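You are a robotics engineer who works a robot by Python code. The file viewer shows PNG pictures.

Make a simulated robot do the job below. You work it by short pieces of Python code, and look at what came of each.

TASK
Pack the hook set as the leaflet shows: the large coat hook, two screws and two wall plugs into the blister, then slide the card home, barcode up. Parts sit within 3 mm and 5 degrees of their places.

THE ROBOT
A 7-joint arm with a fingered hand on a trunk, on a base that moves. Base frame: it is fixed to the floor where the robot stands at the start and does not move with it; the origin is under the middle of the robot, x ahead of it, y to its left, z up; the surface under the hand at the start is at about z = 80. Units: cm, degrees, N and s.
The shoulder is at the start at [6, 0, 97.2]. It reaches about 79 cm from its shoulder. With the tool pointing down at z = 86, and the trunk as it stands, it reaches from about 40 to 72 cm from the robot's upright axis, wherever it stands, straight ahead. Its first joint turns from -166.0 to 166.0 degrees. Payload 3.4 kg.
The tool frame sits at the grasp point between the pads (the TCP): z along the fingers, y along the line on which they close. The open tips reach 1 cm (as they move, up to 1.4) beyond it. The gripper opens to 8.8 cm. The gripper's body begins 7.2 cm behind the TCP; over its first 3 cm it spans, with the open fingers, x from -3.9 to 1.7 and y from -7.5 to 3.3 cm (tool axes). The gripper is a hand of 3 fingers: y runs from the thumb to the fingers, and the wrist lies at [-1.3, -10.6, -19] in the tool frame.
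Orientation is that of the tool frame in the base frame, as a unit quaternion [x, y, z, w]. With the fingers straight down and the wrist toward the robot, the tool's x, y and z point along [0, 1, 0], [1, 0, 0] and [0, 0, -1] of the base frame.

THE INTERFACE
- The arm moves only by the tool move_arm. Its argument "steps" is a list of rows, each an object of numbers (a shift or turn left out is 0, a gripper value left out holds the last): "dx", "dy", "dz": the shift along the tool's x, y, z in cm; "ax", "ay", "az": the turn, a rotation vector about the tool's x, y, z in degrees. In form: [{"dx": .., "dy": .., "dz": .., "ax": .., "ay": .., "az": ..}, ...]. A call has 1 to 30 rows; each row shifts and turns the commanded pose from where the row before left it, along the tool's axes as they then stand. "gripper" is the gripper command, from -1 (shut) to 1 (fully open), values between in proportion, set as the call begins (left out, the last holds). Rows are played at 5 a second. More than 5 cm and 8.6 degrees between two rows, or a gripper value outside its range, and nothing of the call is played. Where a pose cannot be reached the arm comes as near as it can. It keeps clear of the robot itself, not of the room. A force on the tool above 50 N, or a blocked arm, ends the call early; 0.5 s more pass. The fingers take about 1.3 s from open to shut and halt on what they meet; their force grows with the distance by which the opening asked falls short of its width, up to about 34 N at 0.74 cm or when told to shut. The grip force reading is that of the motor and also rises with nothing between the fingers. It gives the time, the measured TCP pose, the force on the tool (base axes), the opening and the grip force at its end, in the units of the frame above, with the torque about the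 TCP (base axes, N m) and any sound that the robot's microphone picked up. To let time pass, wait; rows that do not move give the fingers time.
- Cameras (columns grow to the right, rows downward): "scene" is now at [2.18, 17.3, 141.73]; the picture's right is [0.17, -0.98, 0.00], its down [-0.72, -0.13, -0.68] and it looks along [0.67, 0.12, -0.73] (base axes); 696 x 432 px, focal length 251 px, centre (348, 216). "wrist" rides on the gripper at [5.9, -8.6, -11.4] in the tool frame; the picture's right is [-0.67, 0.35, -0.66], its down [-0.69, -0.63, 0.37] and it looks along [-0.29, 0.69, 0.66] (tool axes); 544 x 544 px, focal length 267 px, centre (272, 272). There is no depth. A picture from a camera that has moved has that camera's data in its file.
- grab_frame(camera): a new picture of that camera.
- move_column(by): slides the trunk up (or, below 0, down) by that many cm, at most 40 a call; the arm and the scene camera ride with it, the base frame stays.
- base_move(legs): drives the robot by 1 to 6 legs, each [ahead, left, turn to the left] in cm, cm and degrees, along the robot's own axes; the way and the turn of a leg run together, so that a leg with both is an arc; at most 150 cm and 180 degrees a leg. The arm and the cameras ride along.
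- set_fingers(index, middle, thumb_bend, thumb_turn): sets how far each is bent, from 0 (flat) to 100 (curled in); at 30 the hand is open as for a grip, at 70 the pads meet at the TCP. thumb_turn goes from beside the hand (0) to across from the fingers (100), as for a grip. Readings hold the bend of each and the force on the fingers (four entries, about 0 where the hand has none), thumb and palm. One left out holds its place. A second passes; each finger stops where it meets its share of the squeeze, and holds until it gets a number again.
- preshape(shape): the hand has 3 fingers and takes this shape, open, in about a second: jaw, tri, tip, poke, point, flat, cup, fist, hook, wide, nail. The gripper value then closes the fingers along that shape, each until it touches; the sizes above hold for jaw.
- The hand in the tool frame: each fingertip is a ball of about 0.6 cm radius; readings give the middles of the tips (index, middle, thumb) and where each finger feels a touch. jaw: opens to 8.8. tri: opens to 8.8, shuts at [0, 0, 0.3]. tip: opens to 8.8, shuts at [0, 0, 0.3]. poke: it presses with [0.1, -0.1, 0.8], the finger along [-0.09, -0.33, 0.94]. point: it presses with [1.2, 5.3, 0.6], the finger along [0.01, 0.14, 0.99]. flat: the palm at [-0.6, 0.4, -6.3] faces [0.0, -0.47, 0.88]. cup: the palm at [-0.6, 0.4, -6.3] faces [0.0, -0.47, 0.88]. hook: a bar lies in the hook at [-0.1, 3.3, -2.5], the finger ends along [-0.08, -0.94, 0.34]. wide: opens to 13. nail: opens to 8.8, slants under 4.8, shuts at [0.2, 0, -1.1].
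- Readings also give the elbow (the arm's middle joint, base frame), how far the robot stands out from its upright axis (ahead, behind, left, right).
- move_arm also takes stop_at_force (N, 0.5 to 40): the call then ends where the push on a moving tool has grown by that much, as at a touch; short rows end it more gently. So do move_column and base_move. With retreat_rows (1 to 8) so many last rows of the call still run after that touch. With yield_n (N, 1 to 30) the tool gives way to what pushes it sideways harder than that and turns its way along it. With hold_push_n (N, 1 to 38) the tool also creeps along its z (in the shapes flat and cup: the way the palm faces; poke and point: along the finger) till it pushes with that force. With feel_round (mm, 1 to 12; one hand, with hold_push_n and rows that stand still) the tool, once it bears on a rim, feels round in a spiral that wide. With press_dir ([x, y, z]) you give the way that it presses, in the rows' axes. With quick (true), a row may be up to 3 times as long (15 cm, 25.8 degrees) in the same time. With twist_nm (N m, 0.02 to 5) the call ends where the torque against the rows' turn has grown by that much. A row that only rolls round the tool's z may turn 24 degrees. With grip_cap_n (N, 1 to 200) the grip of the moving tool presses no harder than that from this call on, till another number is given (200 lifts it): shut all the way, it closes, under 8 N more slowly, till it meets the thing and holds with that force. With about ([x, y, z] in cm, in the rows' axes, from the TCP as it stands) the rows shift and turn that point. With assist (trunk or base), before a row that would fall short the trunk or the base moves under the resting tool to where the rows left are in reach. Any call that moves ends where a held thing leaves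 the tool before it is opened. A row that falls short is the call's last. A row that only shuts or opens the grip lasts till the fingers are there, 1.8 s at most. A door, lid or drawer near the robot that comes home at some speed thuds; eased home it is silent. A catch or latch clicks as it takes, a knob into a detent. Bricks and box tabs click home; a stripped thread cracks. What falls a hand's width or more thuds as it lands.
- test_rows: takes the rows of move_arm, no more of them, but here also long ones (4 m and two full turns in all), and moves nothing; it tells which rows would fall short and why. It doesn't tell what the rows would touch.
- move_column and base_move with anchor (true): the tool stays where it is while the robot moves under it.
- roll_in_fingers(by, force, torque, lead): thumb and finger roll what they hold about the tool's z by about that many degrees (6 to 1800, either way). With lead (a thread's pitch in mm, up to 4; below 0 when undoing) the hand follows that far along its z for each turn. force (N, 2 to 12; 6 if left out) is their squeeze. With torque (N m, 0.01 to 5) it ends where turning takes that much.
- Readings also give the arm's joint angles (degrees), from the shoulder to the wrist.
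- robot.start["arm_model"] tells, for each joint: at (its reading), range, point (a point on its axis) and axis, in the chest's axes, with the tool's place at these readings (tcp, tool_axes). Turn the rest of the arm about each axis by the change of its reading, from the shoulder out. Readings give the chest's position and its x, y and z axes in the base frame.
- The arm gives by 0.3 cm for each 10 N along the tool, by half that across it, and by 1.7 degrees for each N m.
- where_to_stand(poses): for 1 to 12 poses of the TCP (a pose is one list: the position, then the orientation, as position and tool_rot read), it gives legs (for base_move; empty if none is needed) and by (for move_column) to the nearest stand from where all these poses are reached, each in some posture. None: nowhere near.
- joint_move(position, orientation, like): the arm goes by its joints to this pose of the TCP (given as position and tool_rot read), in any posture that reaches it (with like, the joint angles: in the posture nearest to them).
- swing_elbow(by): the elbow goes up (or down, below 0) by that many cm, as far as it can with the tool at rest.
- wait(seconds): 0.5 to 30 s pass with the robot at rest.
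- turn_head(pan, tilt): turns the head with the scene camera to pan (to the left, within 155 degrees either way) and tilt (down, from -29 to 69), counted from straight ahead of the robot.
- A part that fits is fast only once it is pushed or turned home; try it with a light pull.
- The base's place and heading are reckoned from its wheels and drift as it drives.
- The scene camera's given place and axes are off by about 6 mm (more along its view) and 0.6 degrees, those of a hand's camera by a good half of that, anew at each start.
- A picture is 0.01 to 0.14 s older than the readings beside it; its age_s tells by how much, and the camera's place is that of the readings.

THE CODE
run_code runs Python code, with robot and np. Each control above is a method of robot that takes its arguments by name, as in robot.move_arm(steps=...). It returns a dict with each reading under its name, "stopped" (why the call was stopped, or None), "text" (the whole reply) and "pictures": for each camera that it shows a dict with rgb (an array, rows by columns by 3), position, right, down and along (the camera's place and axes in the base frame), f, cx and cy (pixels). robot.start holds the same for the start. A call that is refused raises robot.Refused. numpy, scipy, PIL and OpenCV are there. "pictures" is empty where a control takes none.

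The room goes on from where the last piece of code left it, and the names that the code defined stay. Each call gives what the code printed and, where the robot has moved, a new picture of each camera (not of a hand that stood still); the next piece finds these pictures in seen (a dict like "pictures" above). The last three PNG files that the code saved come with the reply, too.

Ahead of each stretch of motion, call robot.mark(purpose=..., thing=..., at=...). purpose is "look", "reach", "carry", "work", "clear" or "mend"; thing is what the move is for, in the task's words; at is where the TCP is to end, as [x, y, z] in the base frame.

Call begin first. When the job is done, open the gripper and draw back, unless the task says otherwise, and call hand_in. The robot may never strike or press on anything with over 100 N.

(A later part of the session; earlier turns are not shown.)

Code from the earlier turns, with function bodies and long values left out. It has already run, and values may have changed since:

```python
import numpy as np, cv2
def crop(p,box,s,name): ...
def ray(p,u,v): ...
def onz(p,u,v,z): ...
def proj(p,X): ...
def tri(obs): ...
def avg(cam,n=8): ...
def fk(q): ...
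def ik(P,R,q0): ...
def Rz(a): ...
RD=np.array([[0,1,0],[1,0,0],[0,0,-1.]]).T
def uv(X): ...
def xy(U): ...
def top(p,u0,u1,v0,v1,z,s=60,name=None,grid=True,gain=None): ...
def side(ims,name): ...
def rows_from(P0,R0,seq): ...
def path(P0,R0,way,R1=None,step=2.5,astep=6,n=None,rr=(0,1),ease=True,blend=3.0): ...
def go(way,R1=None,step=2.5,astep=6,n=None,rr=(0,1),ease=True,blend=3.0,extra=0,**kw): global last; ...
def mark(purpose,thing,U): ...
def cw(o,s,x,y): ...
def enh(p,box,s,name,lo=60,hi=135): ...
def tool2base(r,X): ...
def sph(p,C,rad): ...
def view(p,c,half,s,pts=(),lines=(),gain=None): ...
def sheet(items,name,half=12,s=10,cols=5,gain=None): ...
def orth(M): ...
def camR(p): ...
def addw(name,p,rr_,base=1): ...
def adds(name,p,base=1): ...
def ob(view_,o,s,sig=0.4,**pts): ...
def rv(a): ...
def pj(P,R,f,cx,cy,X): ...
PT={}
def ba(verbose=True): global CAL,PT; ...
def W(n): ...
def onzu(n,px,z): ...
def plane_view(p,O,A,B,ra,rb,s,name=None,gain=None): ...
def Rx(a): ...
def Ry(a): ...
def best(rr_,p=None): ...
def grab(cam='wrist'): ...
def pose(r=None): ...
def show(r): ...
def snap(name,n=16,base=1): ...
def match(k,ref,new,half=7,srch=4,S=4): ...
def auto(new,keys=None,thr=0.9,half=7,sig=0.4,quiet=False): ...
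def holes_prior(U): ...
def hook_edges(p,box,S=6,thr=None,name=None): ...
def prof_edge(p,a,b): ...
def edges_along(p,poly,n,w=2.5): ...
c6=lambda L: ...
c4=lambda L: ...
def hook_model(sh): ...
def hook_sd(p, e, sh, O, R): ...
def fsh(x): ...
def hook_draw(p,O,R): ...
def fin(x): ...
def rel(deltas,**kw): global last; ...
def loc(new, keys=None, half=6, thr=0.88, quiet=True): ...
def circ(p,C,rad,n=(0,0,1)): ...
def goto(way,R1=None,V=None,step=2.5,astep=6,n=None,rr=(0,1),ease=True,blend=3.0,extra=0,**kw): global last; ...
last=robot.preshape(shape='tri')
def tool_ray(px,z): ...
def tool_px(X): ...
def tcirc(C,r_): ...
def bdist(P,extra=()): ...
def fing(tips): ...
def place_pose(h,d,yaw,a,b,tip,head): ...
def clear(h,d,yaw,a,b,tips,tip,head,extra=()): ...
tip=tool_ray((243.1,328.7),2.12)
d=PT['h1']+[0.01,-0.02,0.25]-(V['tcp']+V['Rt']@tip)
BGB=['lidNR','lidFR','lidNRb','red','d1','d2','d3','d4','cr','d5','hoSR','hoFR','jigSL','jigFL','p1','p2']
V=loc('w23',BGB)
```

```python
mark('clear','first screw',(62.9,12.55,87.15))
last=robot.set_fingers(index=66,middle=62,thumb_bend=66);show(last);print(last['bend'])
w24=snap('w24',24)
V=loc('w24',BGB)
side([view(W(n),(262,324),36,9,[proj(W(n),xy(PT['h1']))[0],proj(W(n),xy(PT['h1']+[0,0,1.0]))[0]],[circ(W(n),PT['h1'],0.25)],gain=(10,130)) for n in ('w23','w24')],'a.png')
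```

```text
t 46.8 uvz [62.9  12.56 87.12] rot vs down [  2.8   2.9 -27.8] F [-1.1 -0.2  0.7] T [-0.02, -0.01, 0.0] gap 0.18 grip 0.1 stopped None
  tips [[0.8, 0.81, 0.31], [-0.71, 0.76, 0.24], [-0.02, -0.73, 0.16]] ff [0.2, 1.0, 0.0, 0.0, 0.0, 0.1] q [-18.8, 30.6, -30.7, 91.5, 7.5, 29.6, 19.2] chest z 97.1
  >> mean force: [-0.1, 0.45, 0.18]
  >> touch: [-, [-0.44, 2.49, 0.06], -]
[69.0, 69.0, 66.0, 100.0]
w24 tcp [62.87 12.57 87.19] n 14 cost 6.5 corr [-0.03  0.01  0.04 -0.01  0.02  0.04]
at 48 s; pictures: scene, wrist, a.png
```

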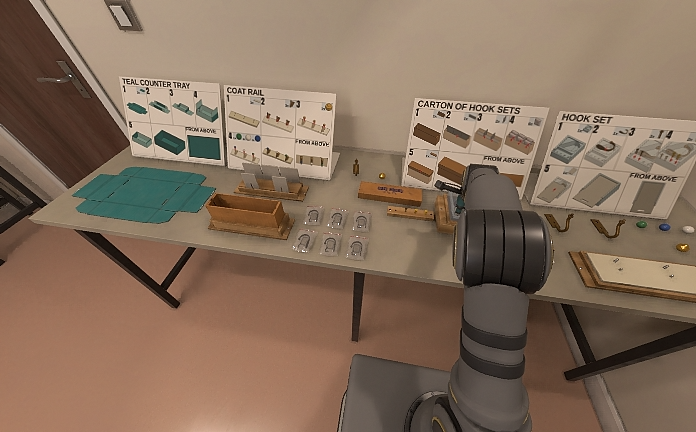

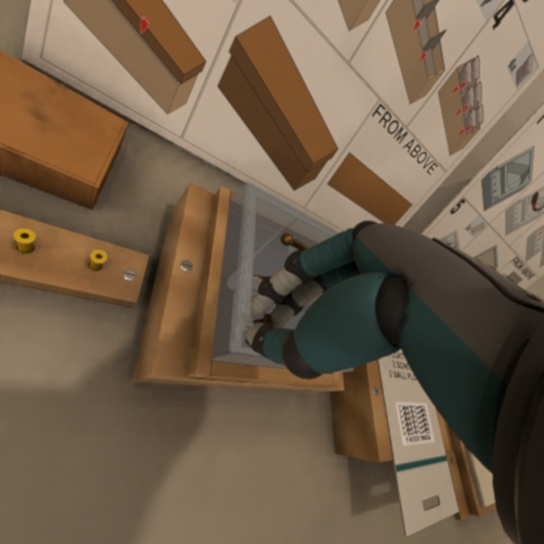

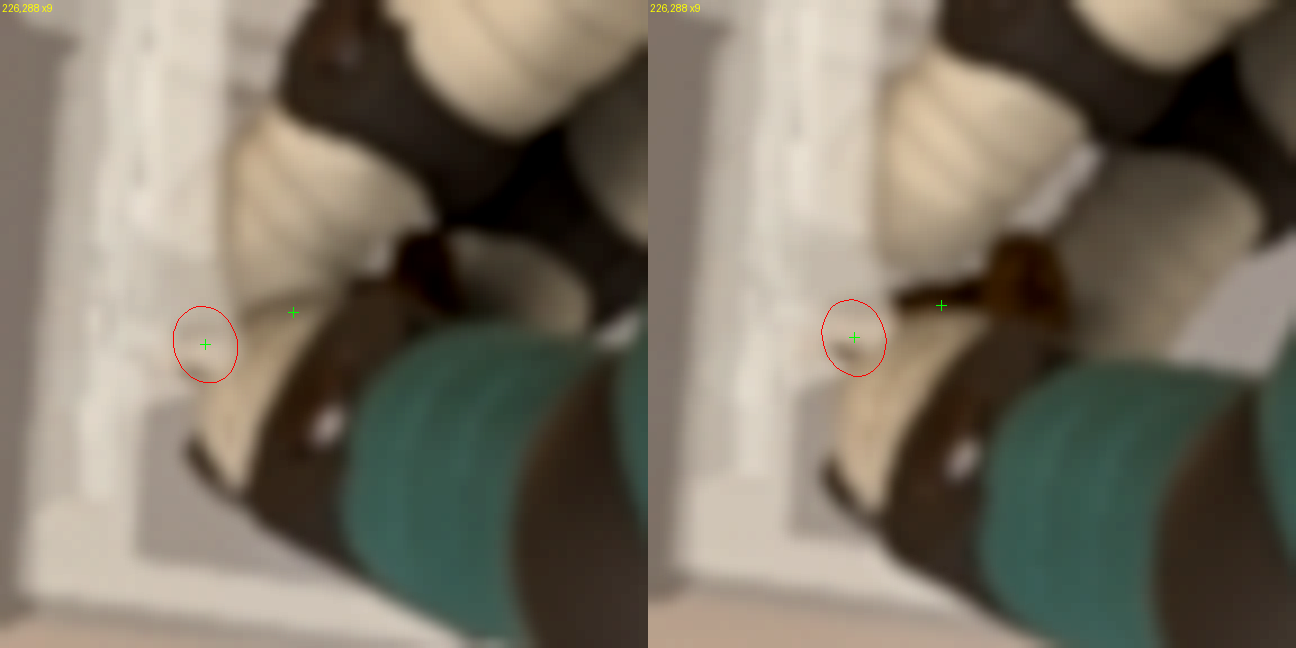

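```python
rel([(0,0,0.4)])
last=robot.set_fingers(index=63,middle=62,thumb_bend=65);show(last);print(last['bend'])
w25=snap('w25',24)
V=loc('w25',BGB)
side([view(W(n),(262,324),36,9,[proj(W(n),xy(PT['h1']))[0],proj(W(n),xy(PT['h1']+[0,0,1.0]))[0]],[circ(W(n),PT['h1'],0.25)],gain=(10,130)) for n in ('w24','w25')],'a.png')
```

```text
t 48.3 uvz [62.91 12.64 87.57] rot vs down [  2.8   2.8 -27.8] F [-0.6  0.3 -0.3] T [0.04, 0.01, 0.01] gap 0.34 grip 0.1 stopped None
  tips [[0.78, 0.86, 0.3], [-0.52, 1.33, 0.41], [0.07, -0.87, 0.22]] ff [0.0, 0.1, 0.0, 0.0, 0.0, 0.0] q [-19.2, 30.0, -31.0, 91.5, 7.2, 30.2, 19.4] chest z 97.1
t 49.8 uvz [62.89 12.64 87.66] rot vs down [  2.9   2.8 -27.7] F [ 2.2 -0.2  2.6] T [0.0, -0.02, 0.04] gap 0.99 grip 2.0 stopped None
  tips [[0.74, 1.33, 0.27], [-0.86, 1.51, 0.29], [0.16, -1.13, 0.15]] ff [1.8, 0.0, 0.0, 0.1, 3.0, 0.0] q [-19.1, 30.0, -31.0, 91.4, 7.2, 30.3, 19.3] chest z 97.1
  >> mean force: [1.49, -0.02, 1.36]
  >> touch: [[1.25, 1.55, 0.59], -, [-0.41, -1.42, 0.68]]
[64.0, 62.0, 64.0, 100.0]
w25 tcp [62.88 12.58 87.68] n 15 cost 7.1 corr [ 0.01 -0.07  0.02 -0.02  0.02  0.05]
at 50 s; pictures: scene, wrist, a.png
```

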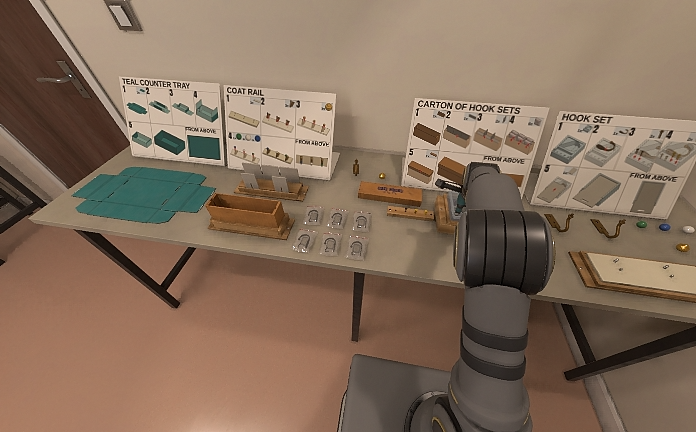

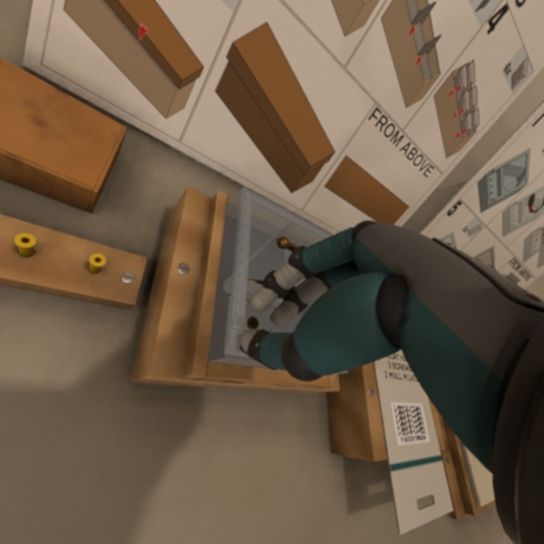

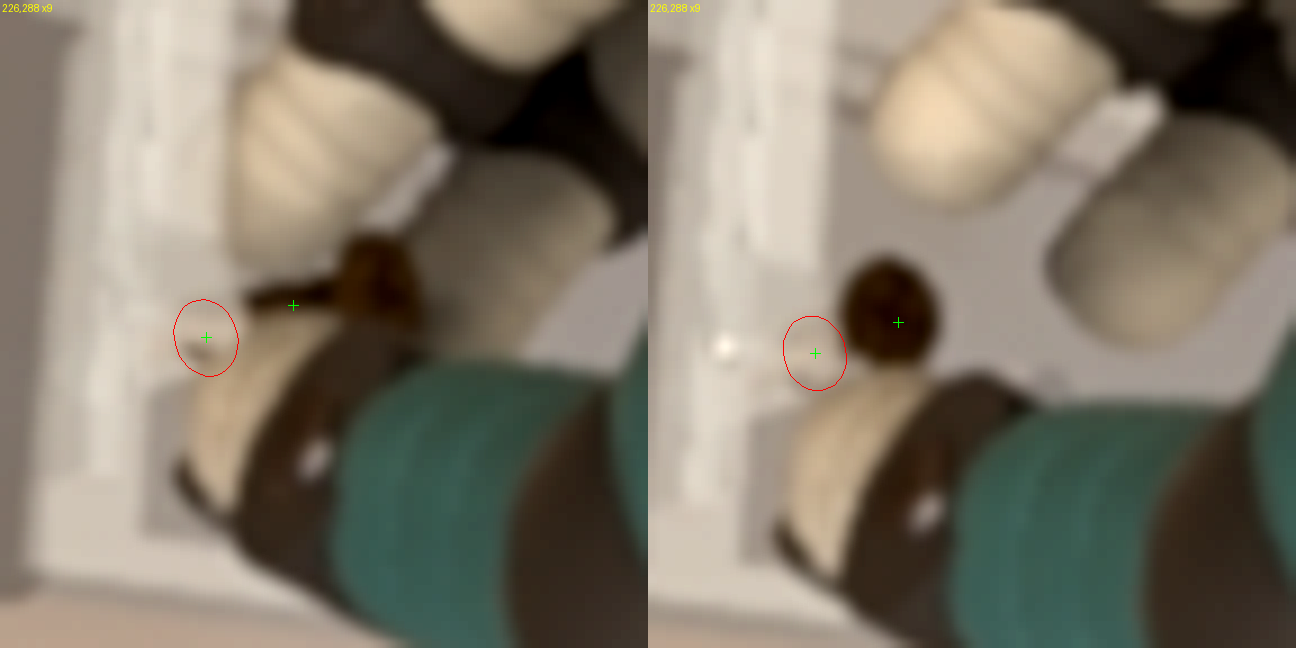

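```python
Rs=Rz(-28)@RD
Pg=PT['s2']-Rs@np.array([-0.04,0.28,0]);Pg[2]=82.87;print(Pg)
mark('reach','second screw',Pg)
goto([V['tcp']+[0,0,2.6],(64,18,90),Pg+[0,-0.3,4.5],Pg+[0,0,2.6]],Rs,V=V,step=1.7,rr=(0.2,0.8),blend=2.0)
w26=snap('w26',16)
BGH2=['lidNL','lidFL','hoSL','hoFL','hoNL','hoSR','hoFR','p1','p2','s2','d1','d3','jigSL','red','d2','lidNR','lidFR','cr','d5','d4']
V=loc('w26',BGH2)
view(W('w26'),(245,325),45,12,[proj(W('w26'),xy(PT[k]))[0] for k in ('s2','s2b')],gain=(0,170)).save('a.png')
```

```text
[65.86512272 27.58522576 82.87      ]
t 50.8 uvz [62.83 12.51 88.39] rot vs down [  2.8   2.9 -27.8] F [-0.2 -0.9 -0.1] T [0.01, -0.02, -0.02] gap 1.1 grip 0.1 stopped stopped in row 3: the held thing left the tool; the commanded pose is now the measured one
  tips [[0.46, 1.32, 0.31], [-0.86, 1.51, 0.29], [0.12, -1.23, 0.26]] ff [0.1, 0.1, 0.0, 0.1, 0.0, 0.0] q [-19.1, 29.4, -31.1, 90.8, 6.9, 31.5, 19.3] chest z 97.1
  >> stopped in row 3: the held thing left the tool; the commanded pose is now the measured one
w26 tcp [62.86 12.53 88.4 ] n 13 cost 7.7 corr [ 0.02  0.03  0.01 -0.    0.01  0.07]
at 51 s; pictures: scene, wrist, a.png
```

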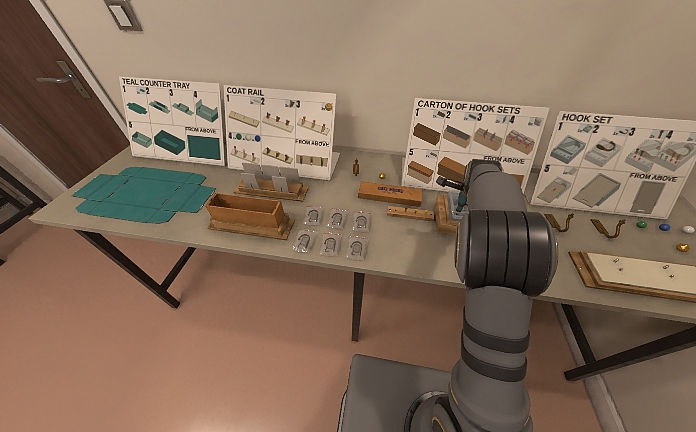

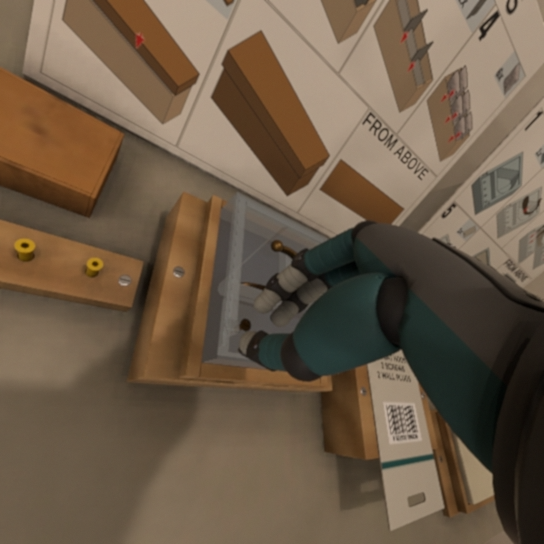

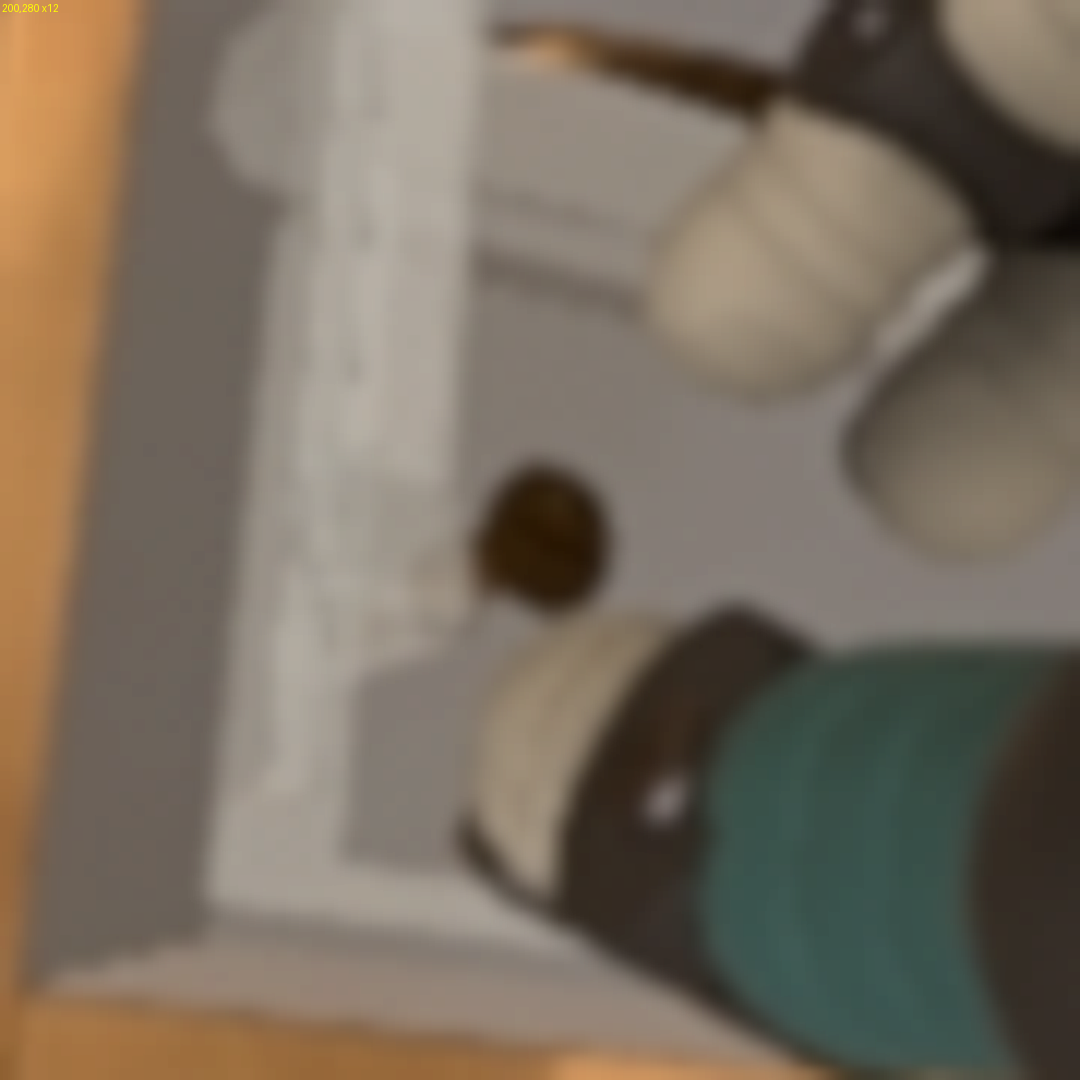

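```python
goto([V['tcp']+[0,0,2.0],(64,18,90),Pg+[0,-0.3,4.2],Pg+[0,0,2.2]],Rs,V=V,step=1.7,rr=(0.1,0.8),blend=2.0,gripper=-0.55)
w27=snap('w27',16)
V=loc('w27',BGH2)
view(W('w27'),(245,325),45,12,[proj(W('w27'),xy(PT[k]))[0] for k in ('s2','s2b')],gain=(0,170)).save('a.png')
```

```text
t 53.6 uvz [65.82 27.64 85.  ] rot vs down [ -0.1  -0.1 -27.9] F [-0.  -0.1  0.1] T [-0.01, 0.03, 0.0] gap 1.77 grip 0.0 stopped None
  tips [[0.69, 1.58, 0.44], [-0.7, 1.61, 0.35], [-0.01, -1.68, 0.31]] ff [0.0, 0.0, 0.0, 0.0, 0.1, 0.0] q [-40.4, 43.4, -37.3, 80.4, -1.7, 35.1, 46.7] chest z 97.1
w27 tcp [65.84 27.68 84.98] n 9 cost 5.8 corr [ 0.01  0.04 -0.02 -0.02 -0.01  0.01]
at 54 s; pictures: scene, wrist, a.png
```

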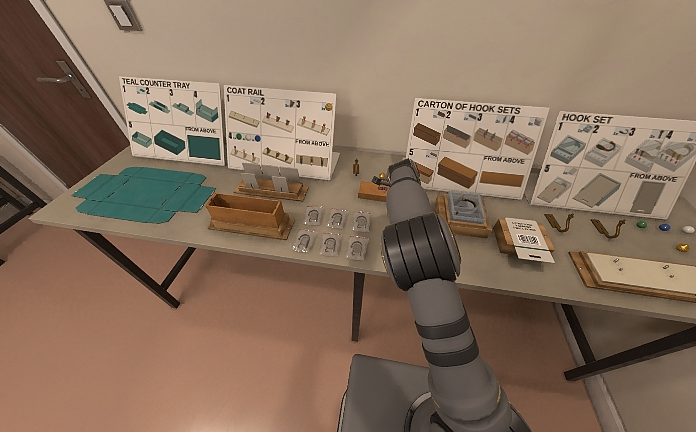

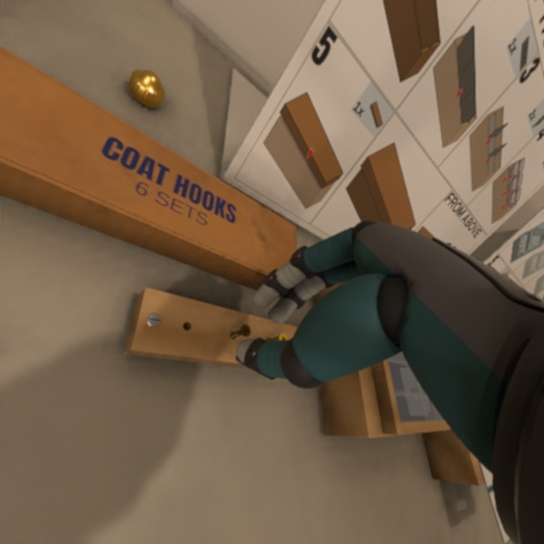

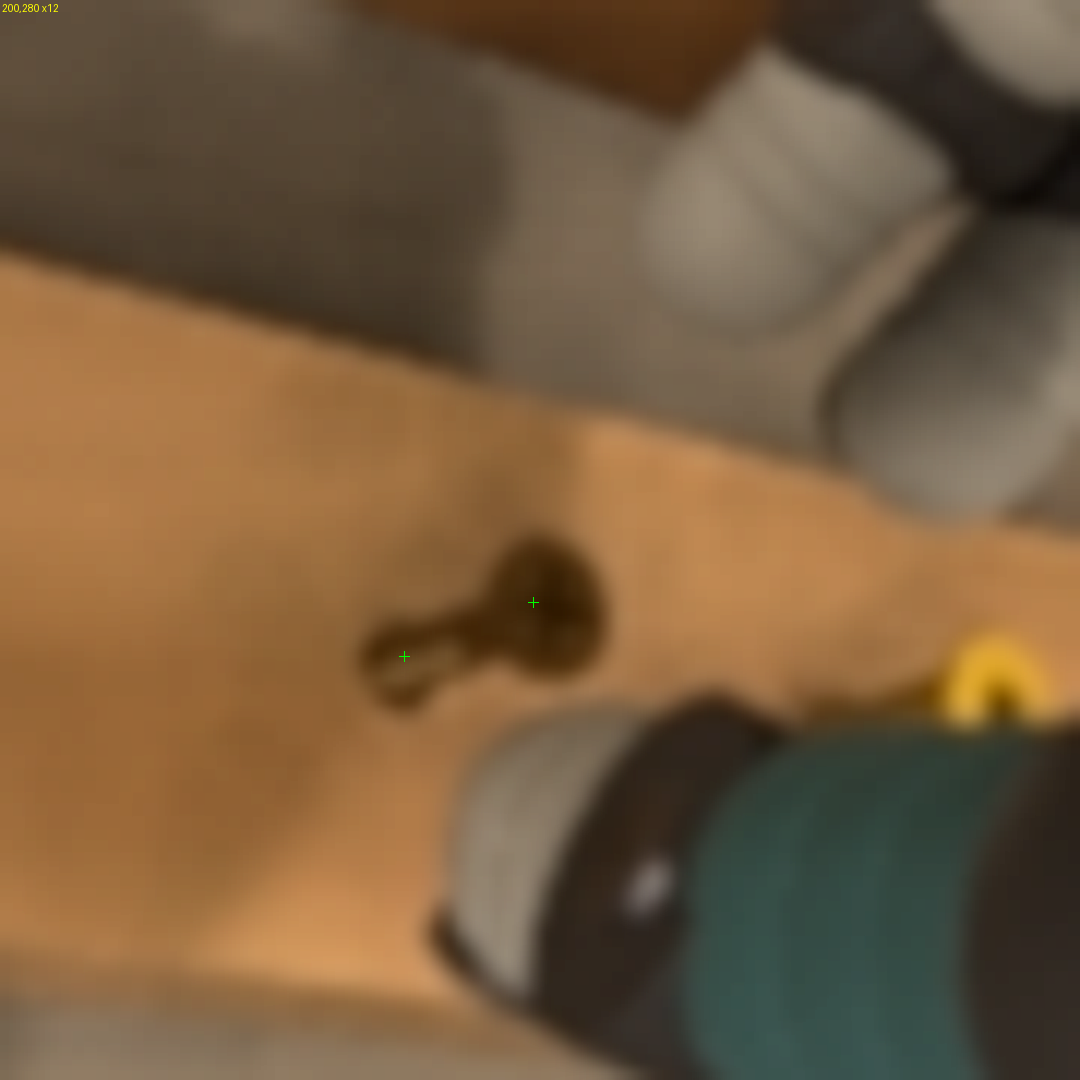

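```python
S2=onzu('w27',cw((200,280),12,547,608),82.77);print(S2)
Pg=S2-Rs@np.array([-0.04,0.28,0]);Pg[2]=82.87;print(Pg)
goto([Pg+[0,0,0.7],Pg],Rs,V=V,n=4,blend=0.5)
w28=snap('w28',16)
V=loc('w28',BGH2)
print('screw in tool',(V['Rt'].T@(S2-V['tcp'])).round(2))
view(W('w28'),(260,325),36,12,[proj(W('w28'),xy(S2))[0]],gain=(0,170)).save('a.png')
```

```text
[66.07749678 27.33445929 82.77      ]
[65.84905032 27.50122923 82.87      ]
t 54.8 uvz [65.85 27.6  82.89] rot vs down [  0.4   0.2 -28.3] F [0.4 0.4 0.8] T [-0.02, 0.02, -0.01] gap 1.77 grip 0.0 stopped None
  tips [[0.69, 1.58, 0.44], [-0.7, 1.61, 0.35], [-0.01, -1.68, 0.31]] ff [0.1, 0.1, 0.0, 0.0, 0.0, 0.0] q [-39.9, 45.4, -36.7, 81.3, -1.0, 32.4, 47.8] chest z 97.1
w28 tcp [65.83 27.59 82.86] n 10 cost 8.9 corr [-0.02 -0.02 -0.04 -0.03 -0.03 -0.11]
screw in tool [-0.11  0.34  0.09]
at 55 s; pictures: scene, wrist, a.png
```

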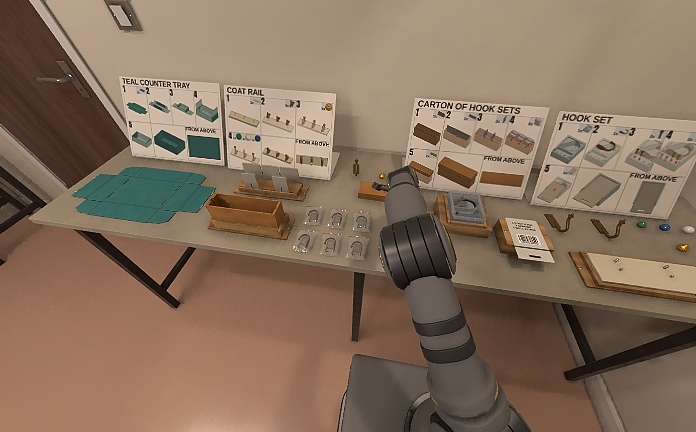

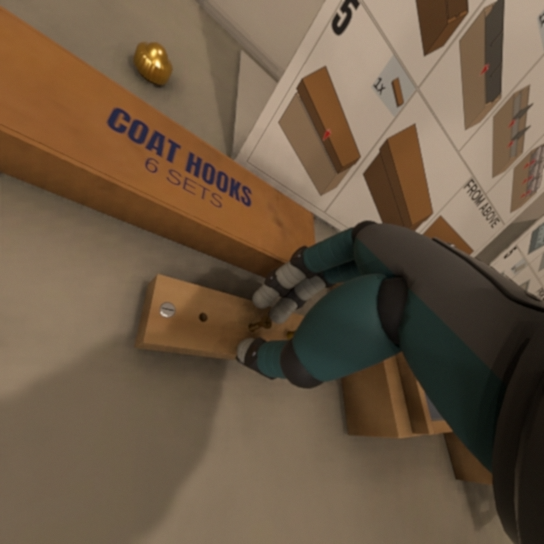

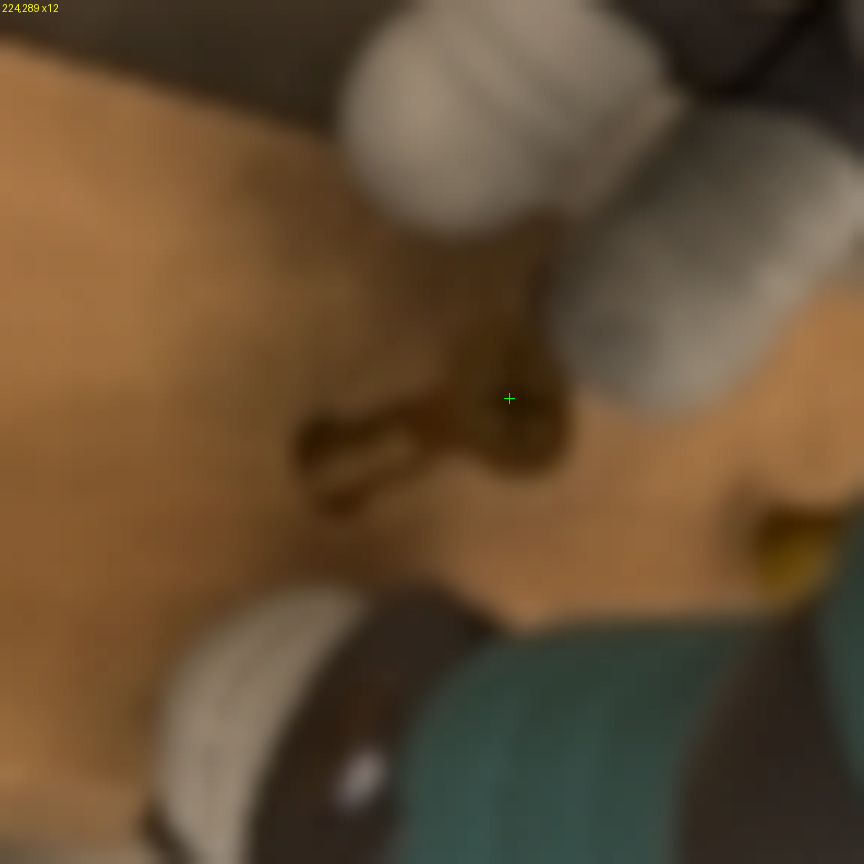

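```python
rel([(0,0,0)]*7,gripper=-1,grip_cap_n=4)
w29=snap('w29',16)
V=loc('w29',BGH2)
view(W('w29'),(260,325),36,12,[proj(W('w29'),xy(S2))[0]],gain=(0,170)).save('a.png')
```

```text
t 57.1 uvz [65.84 27.59 82.91] rot vs down [  0.3   0.2 -28.3] F [-0.2 -0.5 -0.3] T [-0.01, 0.01, 0.01] gap 0.0 grip 3.1 stopped None
  tips [[0.67, 0.16, 0.26], [-0.74, 0.32, 0.26], [-0.14, -0.35, 0.15]] ff [0.0, 0.6, 0.0, 0.0, 0.0, 0.0] q [-39.9, 45.4, -36.7, 81.3, -1.0, 32.5, 47.8] chest z 97.1
  >> mean force: [0.0, -0.23, -0.19]
  >> touch: [-, [-0.34, 0.5, -0.06], -]
w29 tcp [65.82 27.57 82.86] n 10 cost 8.0 corr [-0.01 -0.02 -0.04 -0.02 -0.02 -0.1 ]
at 57 s; pictures: scene, wrist, a.png
```

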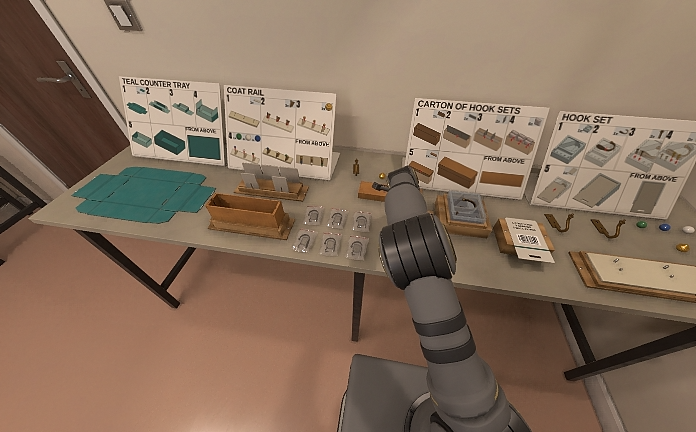

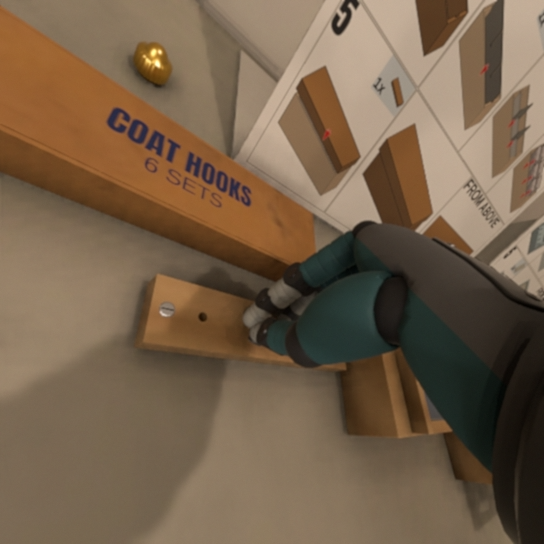

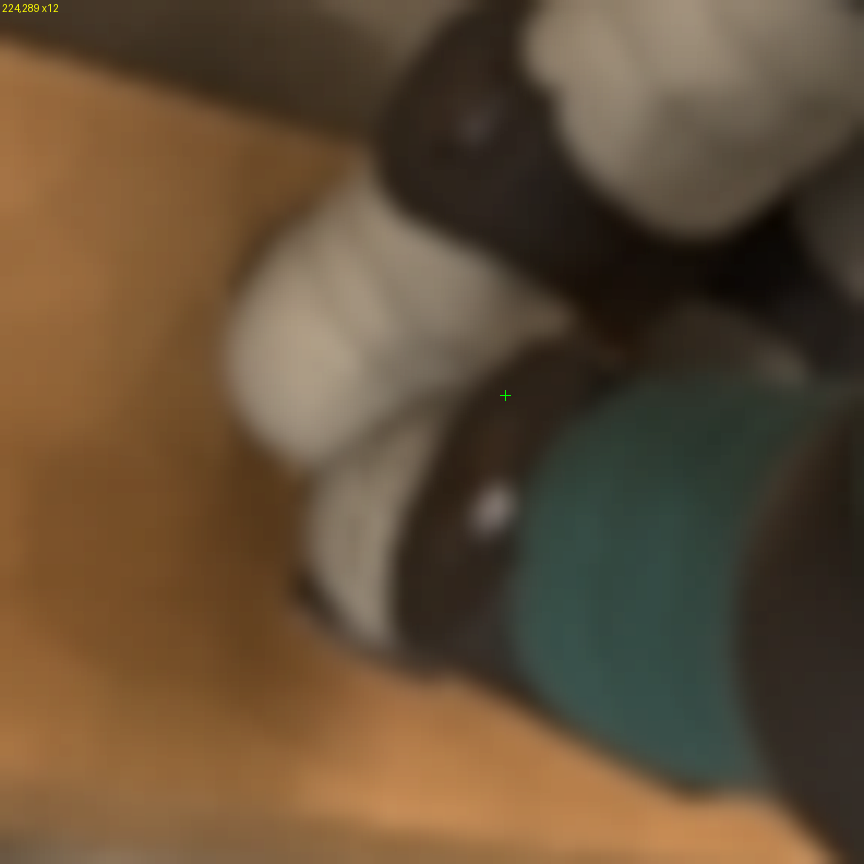

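```python
mark('carry','second screw',(65.83,27.58,84.6))
rel([(0,0,0.2),(0,0,0.3),(0,0,0.4),(0,0,0.4),(0,0,0.35)])
w30=snap('w30',24)
V=loc('w30',BGH2)
side([view(W(n),(260,324),28,11,[],[],gain=(0,130)) for n in ('w19','w30')],'a.png')
```

```text
t 58.5 uvz [65.82 27.6  84.56] rot vs down [  0.3   0.1 -28.2] F [ 0.8 -0.2  0.8] T [0.0, 0.04, -0.02] gap 0.0 grip 2.4 stopped None
  tips [[0.67, 0.16, 0.26], [-0.74, 0.32, 0.26], [-0.14, -0.35, 0.15]] ff [0.0, 0.4, 0.0, 0.0, 0.0, 0.0] q [-40.1, 43.6, -37.0, 80.7, -1.4, 34.6, 47.2] chest z 97.1
  >> touch: [-, [-0.48, 0.48, -0.42], -]
w30 tcp [65.79 27.61 84.56] n 10 cost 6.9 corr [-0.03  0.01  0.   -0.02 -0.03 -0.09]
at 58 s; pictures: scene, wrist, a.png
```

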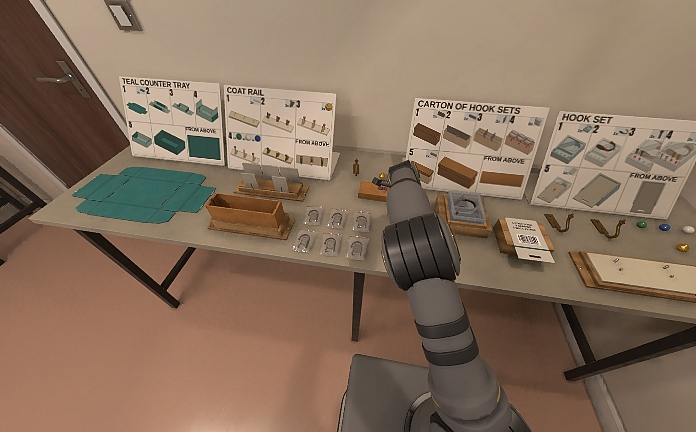

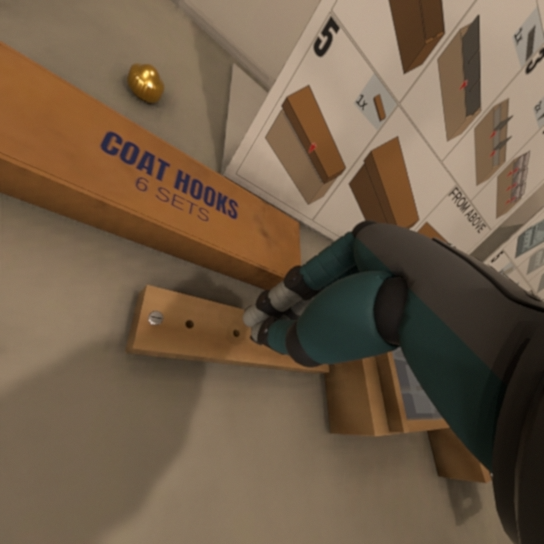

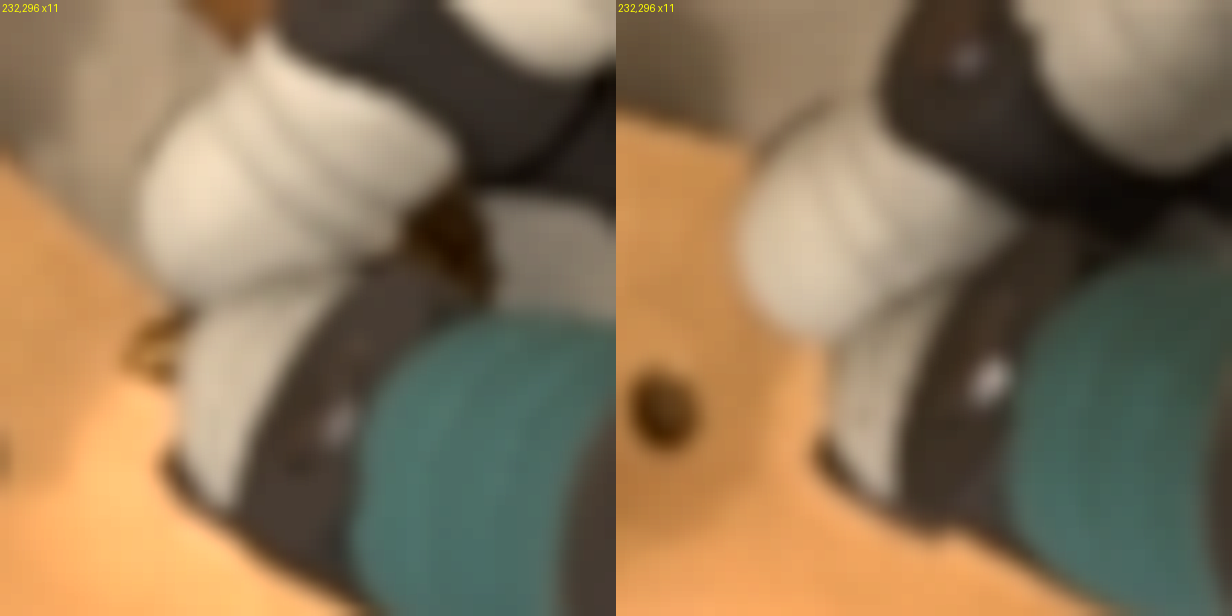

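```python
w30=snap('w30',48);V=loc('w30',BGH2)
Hs=onzu('w30',cw((232,296),11,665-616,408),81.46);print(Hs,(V['Rt'].T@(Hs-V['tcp'])).round(2))
pts=[tool_px([-0.085,0.35,z])[0] for z in (1.5,1.7,1.9,2.1)];print(np.round(pts,1))
view(W('w30'),(262,322),22,26,pts,[],gain=(0,110)).save('a.png')
side([view(W(n),(274,314),14,20,[],[],gain=(0,60)) for n in ('w29','w30')],'b.png')
```

```text
w30 tcp [65.79 27.61 84.56] n 10 cost 6.9 corr [-0.03  0.01  0.   -0.02 -0.03 -0.09]
[66.05096561 27.36996844 81.46      ] [-0.11  0.35  3.1 ]
[[251.2 327.3]
 [249.3 328.1]
 [247.3 328.8]
 [245.4 329.5]]
at 58 s; pictures: a.png, b.png
```

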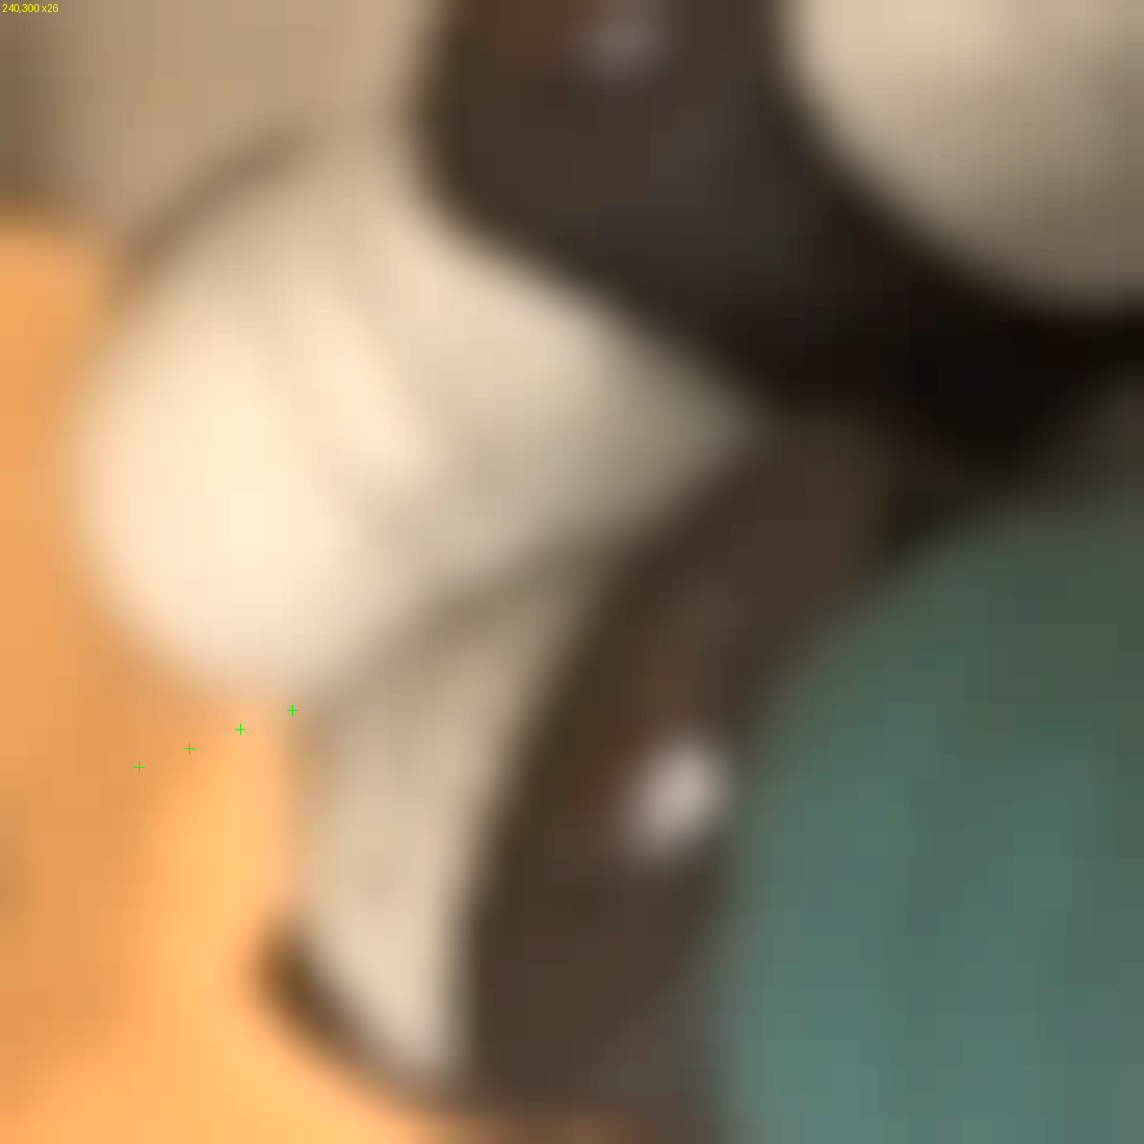

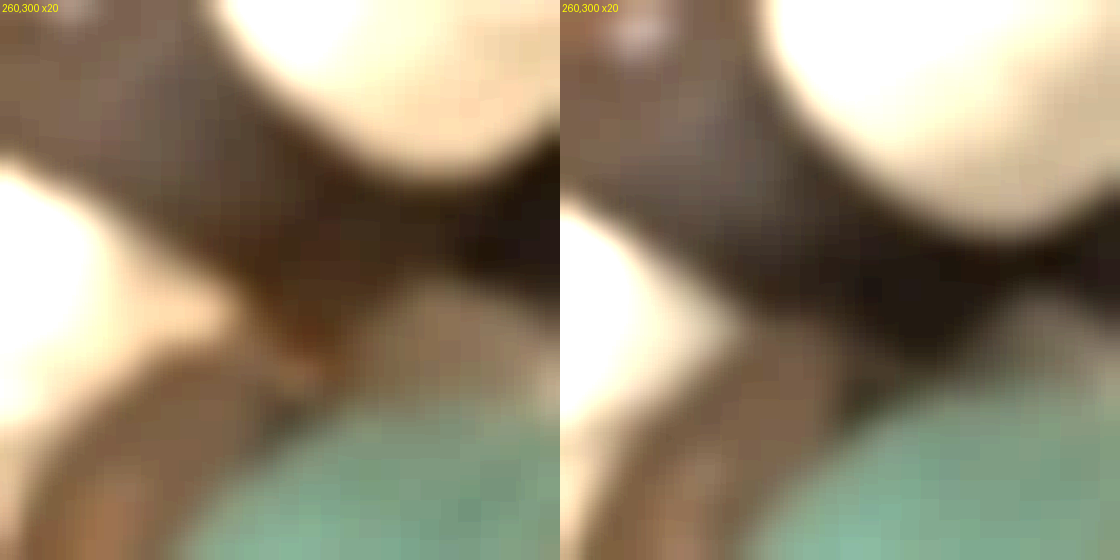

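```python
mark('mend','second screw',(65.8,27.58,83.8))
rel([(0,0,-0.4),(0,0,-0.38)])
print(last['bend'])
w31=snap('w31',16);V=loc('w31',BGH2)
print((V['Rt'].T@(Hs-V['tcp'])).round(2))
side([view(W(n),(260,324),28,11,[],[],gain=(0,130)) for n in ('w30','w31')],'a.png')
```

```text
t 59.2 uvz [65.87 27.46 83.86] rot vs down [  0.3   0.1 -28.2] F [-0.5  0.9  0.4] T [-0.01, 0.02, 0.01] gap 0.0 grip 2.7 stopped None
  tips [[0.67, 0.16, 0.26], [-0.74, 0.32, 0.26], [-0.07, -0.24, 0.13]] ff [0.1, 0.4, 0.1, 0.0, 0.1, 0.0] q [-39.9, 44.3, -36.8, 81.0, -1.2, 33.6, 47.3] chest z 97.1
  >> touch: [-, [-0.4, 0.57, -0.2], -]
[70.0, 71.0, 70.0, 100.0]
w31 tcp [65.84 27.48 83.85] n 10 cost 7.2 corr [-0.04  0.01 -0.01 -0.02 -0.03 -0.11]
[-0.01  0.25  2.39]
at 59 s; pictures: scene, wrist, a.png
```

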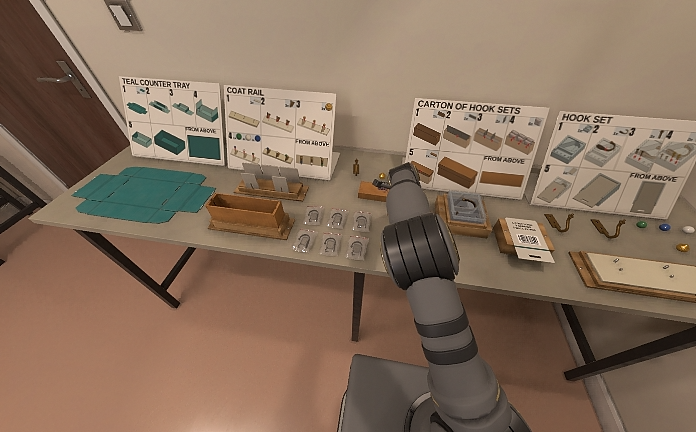

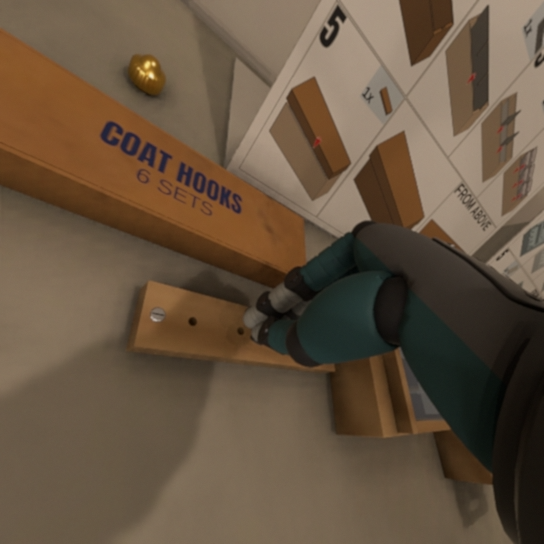

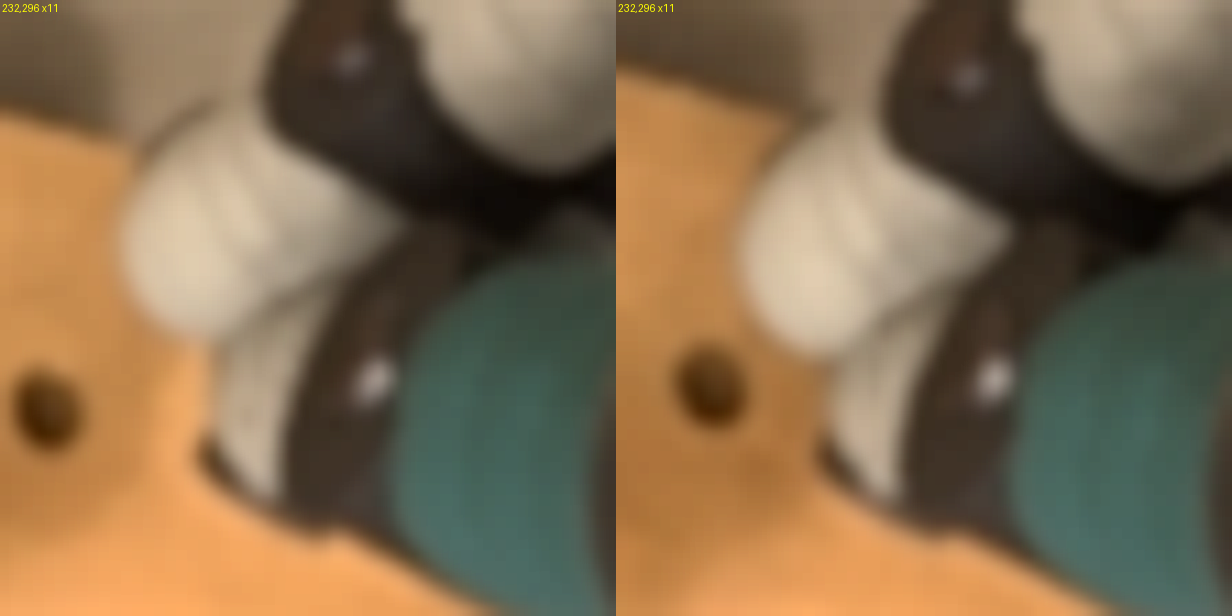

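```python
last=robot.set_fingers(index=70,middle=67,thumb_bend=68);show(last);print(last['bend'])
w32=snap('w32',24);V=loc('w32',BGH2)
side([view(W(n),(260,324),28,11,[],[],gain=(0,130)) for n in ('w31','w32')],'a.png')
```

```text
t 60.4 uvz [65.86 27.46 83.86] rot vs down [  0.3   0.1 -28.2] F [0.8 0.9 0.2] T [0.0, -0.04, 0.01] gap 0.0 grip 0.1 stopped None
  tips [[0.6, 0.25, 0.38], [-0.9, 0.96, 0.28], [0.02, -0.87, 0.25]] ff [0.1, 0.1, 0.1, 0.0, 0.0, 0.0] q [-39.9, 44.3, -36.8, 81.0, -1.2, 33.6, 47.3] chest z 97.1
  >> mean force: [-0.08, -0.19, 0.07]
[70.0, 68.0, 69.0, 100.0]
w32 tcp [65.82 27.47 83.84] n 10 cost 7.5 corr [-0.04  0.   -0.02 -0.02 -0.03 -0.11]
at 60 s; pictures: scene, wrist, a.png
```

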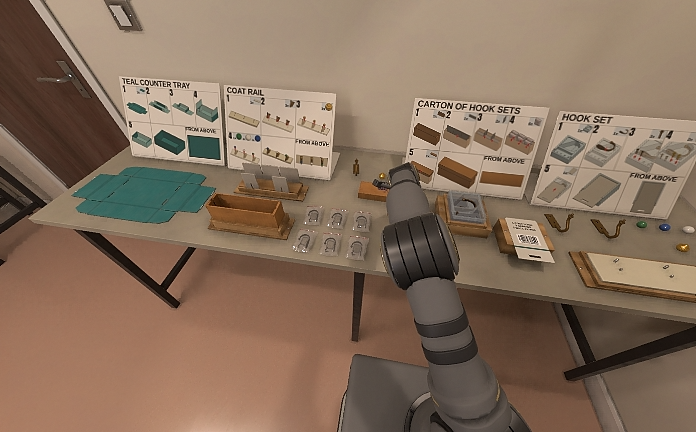

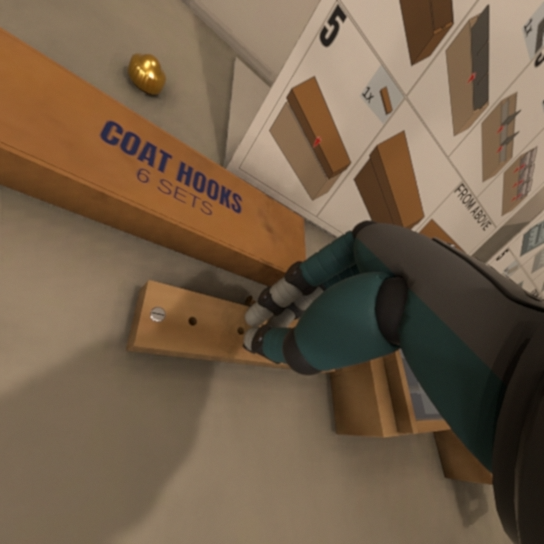

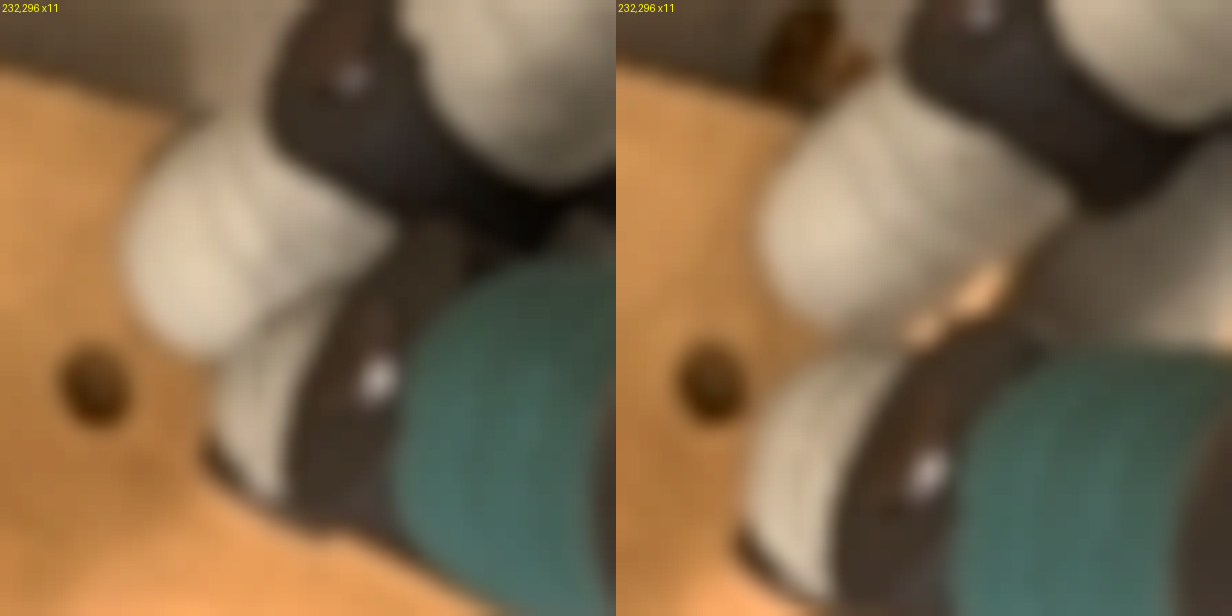

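```python
print(onzu('w32',cw((232,296),11,805-616,58),80.4).round(2))
mark('mend','second screw',(67.5,24.5,88))
goto([V['tcp']+[0,0,1.5],(67.5,25.0,87.5)],Rz(-10)@RD,V=V,step=1.2,blend=1.5,gripper=-0.55)
w33=snap('w33',24);V=loc('w33',BGH2)
top(W('w33'),63,73,20,34,80.25,80,'a.png',gain=(0,150))
```

```text
[68.67 26.07 80.4 ]
t 61.8 uvz [67.56 24.94 87.46] rot vs down [-0.2  0.2 -9.9] F [ 0.6 -0.2  0.6] T [0.0, 0.0, -0.05] gap 1.88 grip 0.0 stopped None
  tips [[0.73, 1.64, 0.26], [-0.79, 1.6, 0.26], [0.07, -1.69, 0.34]] ff [0.1, 0.0, 0.0, 0.0, 0.0, 0.1] q [-22.9, 37.2, -21.7, 79.3, 2.3, 30.3, 17.9] chest z 97.1
w33 tcp [67.6  24.97 87.46] n 10 cost 21.2 corr [ 0.03  0.04  0.   -0.01 -0.02 -0.02]
at 62 s; pictures: scene, wrist, a.png
```

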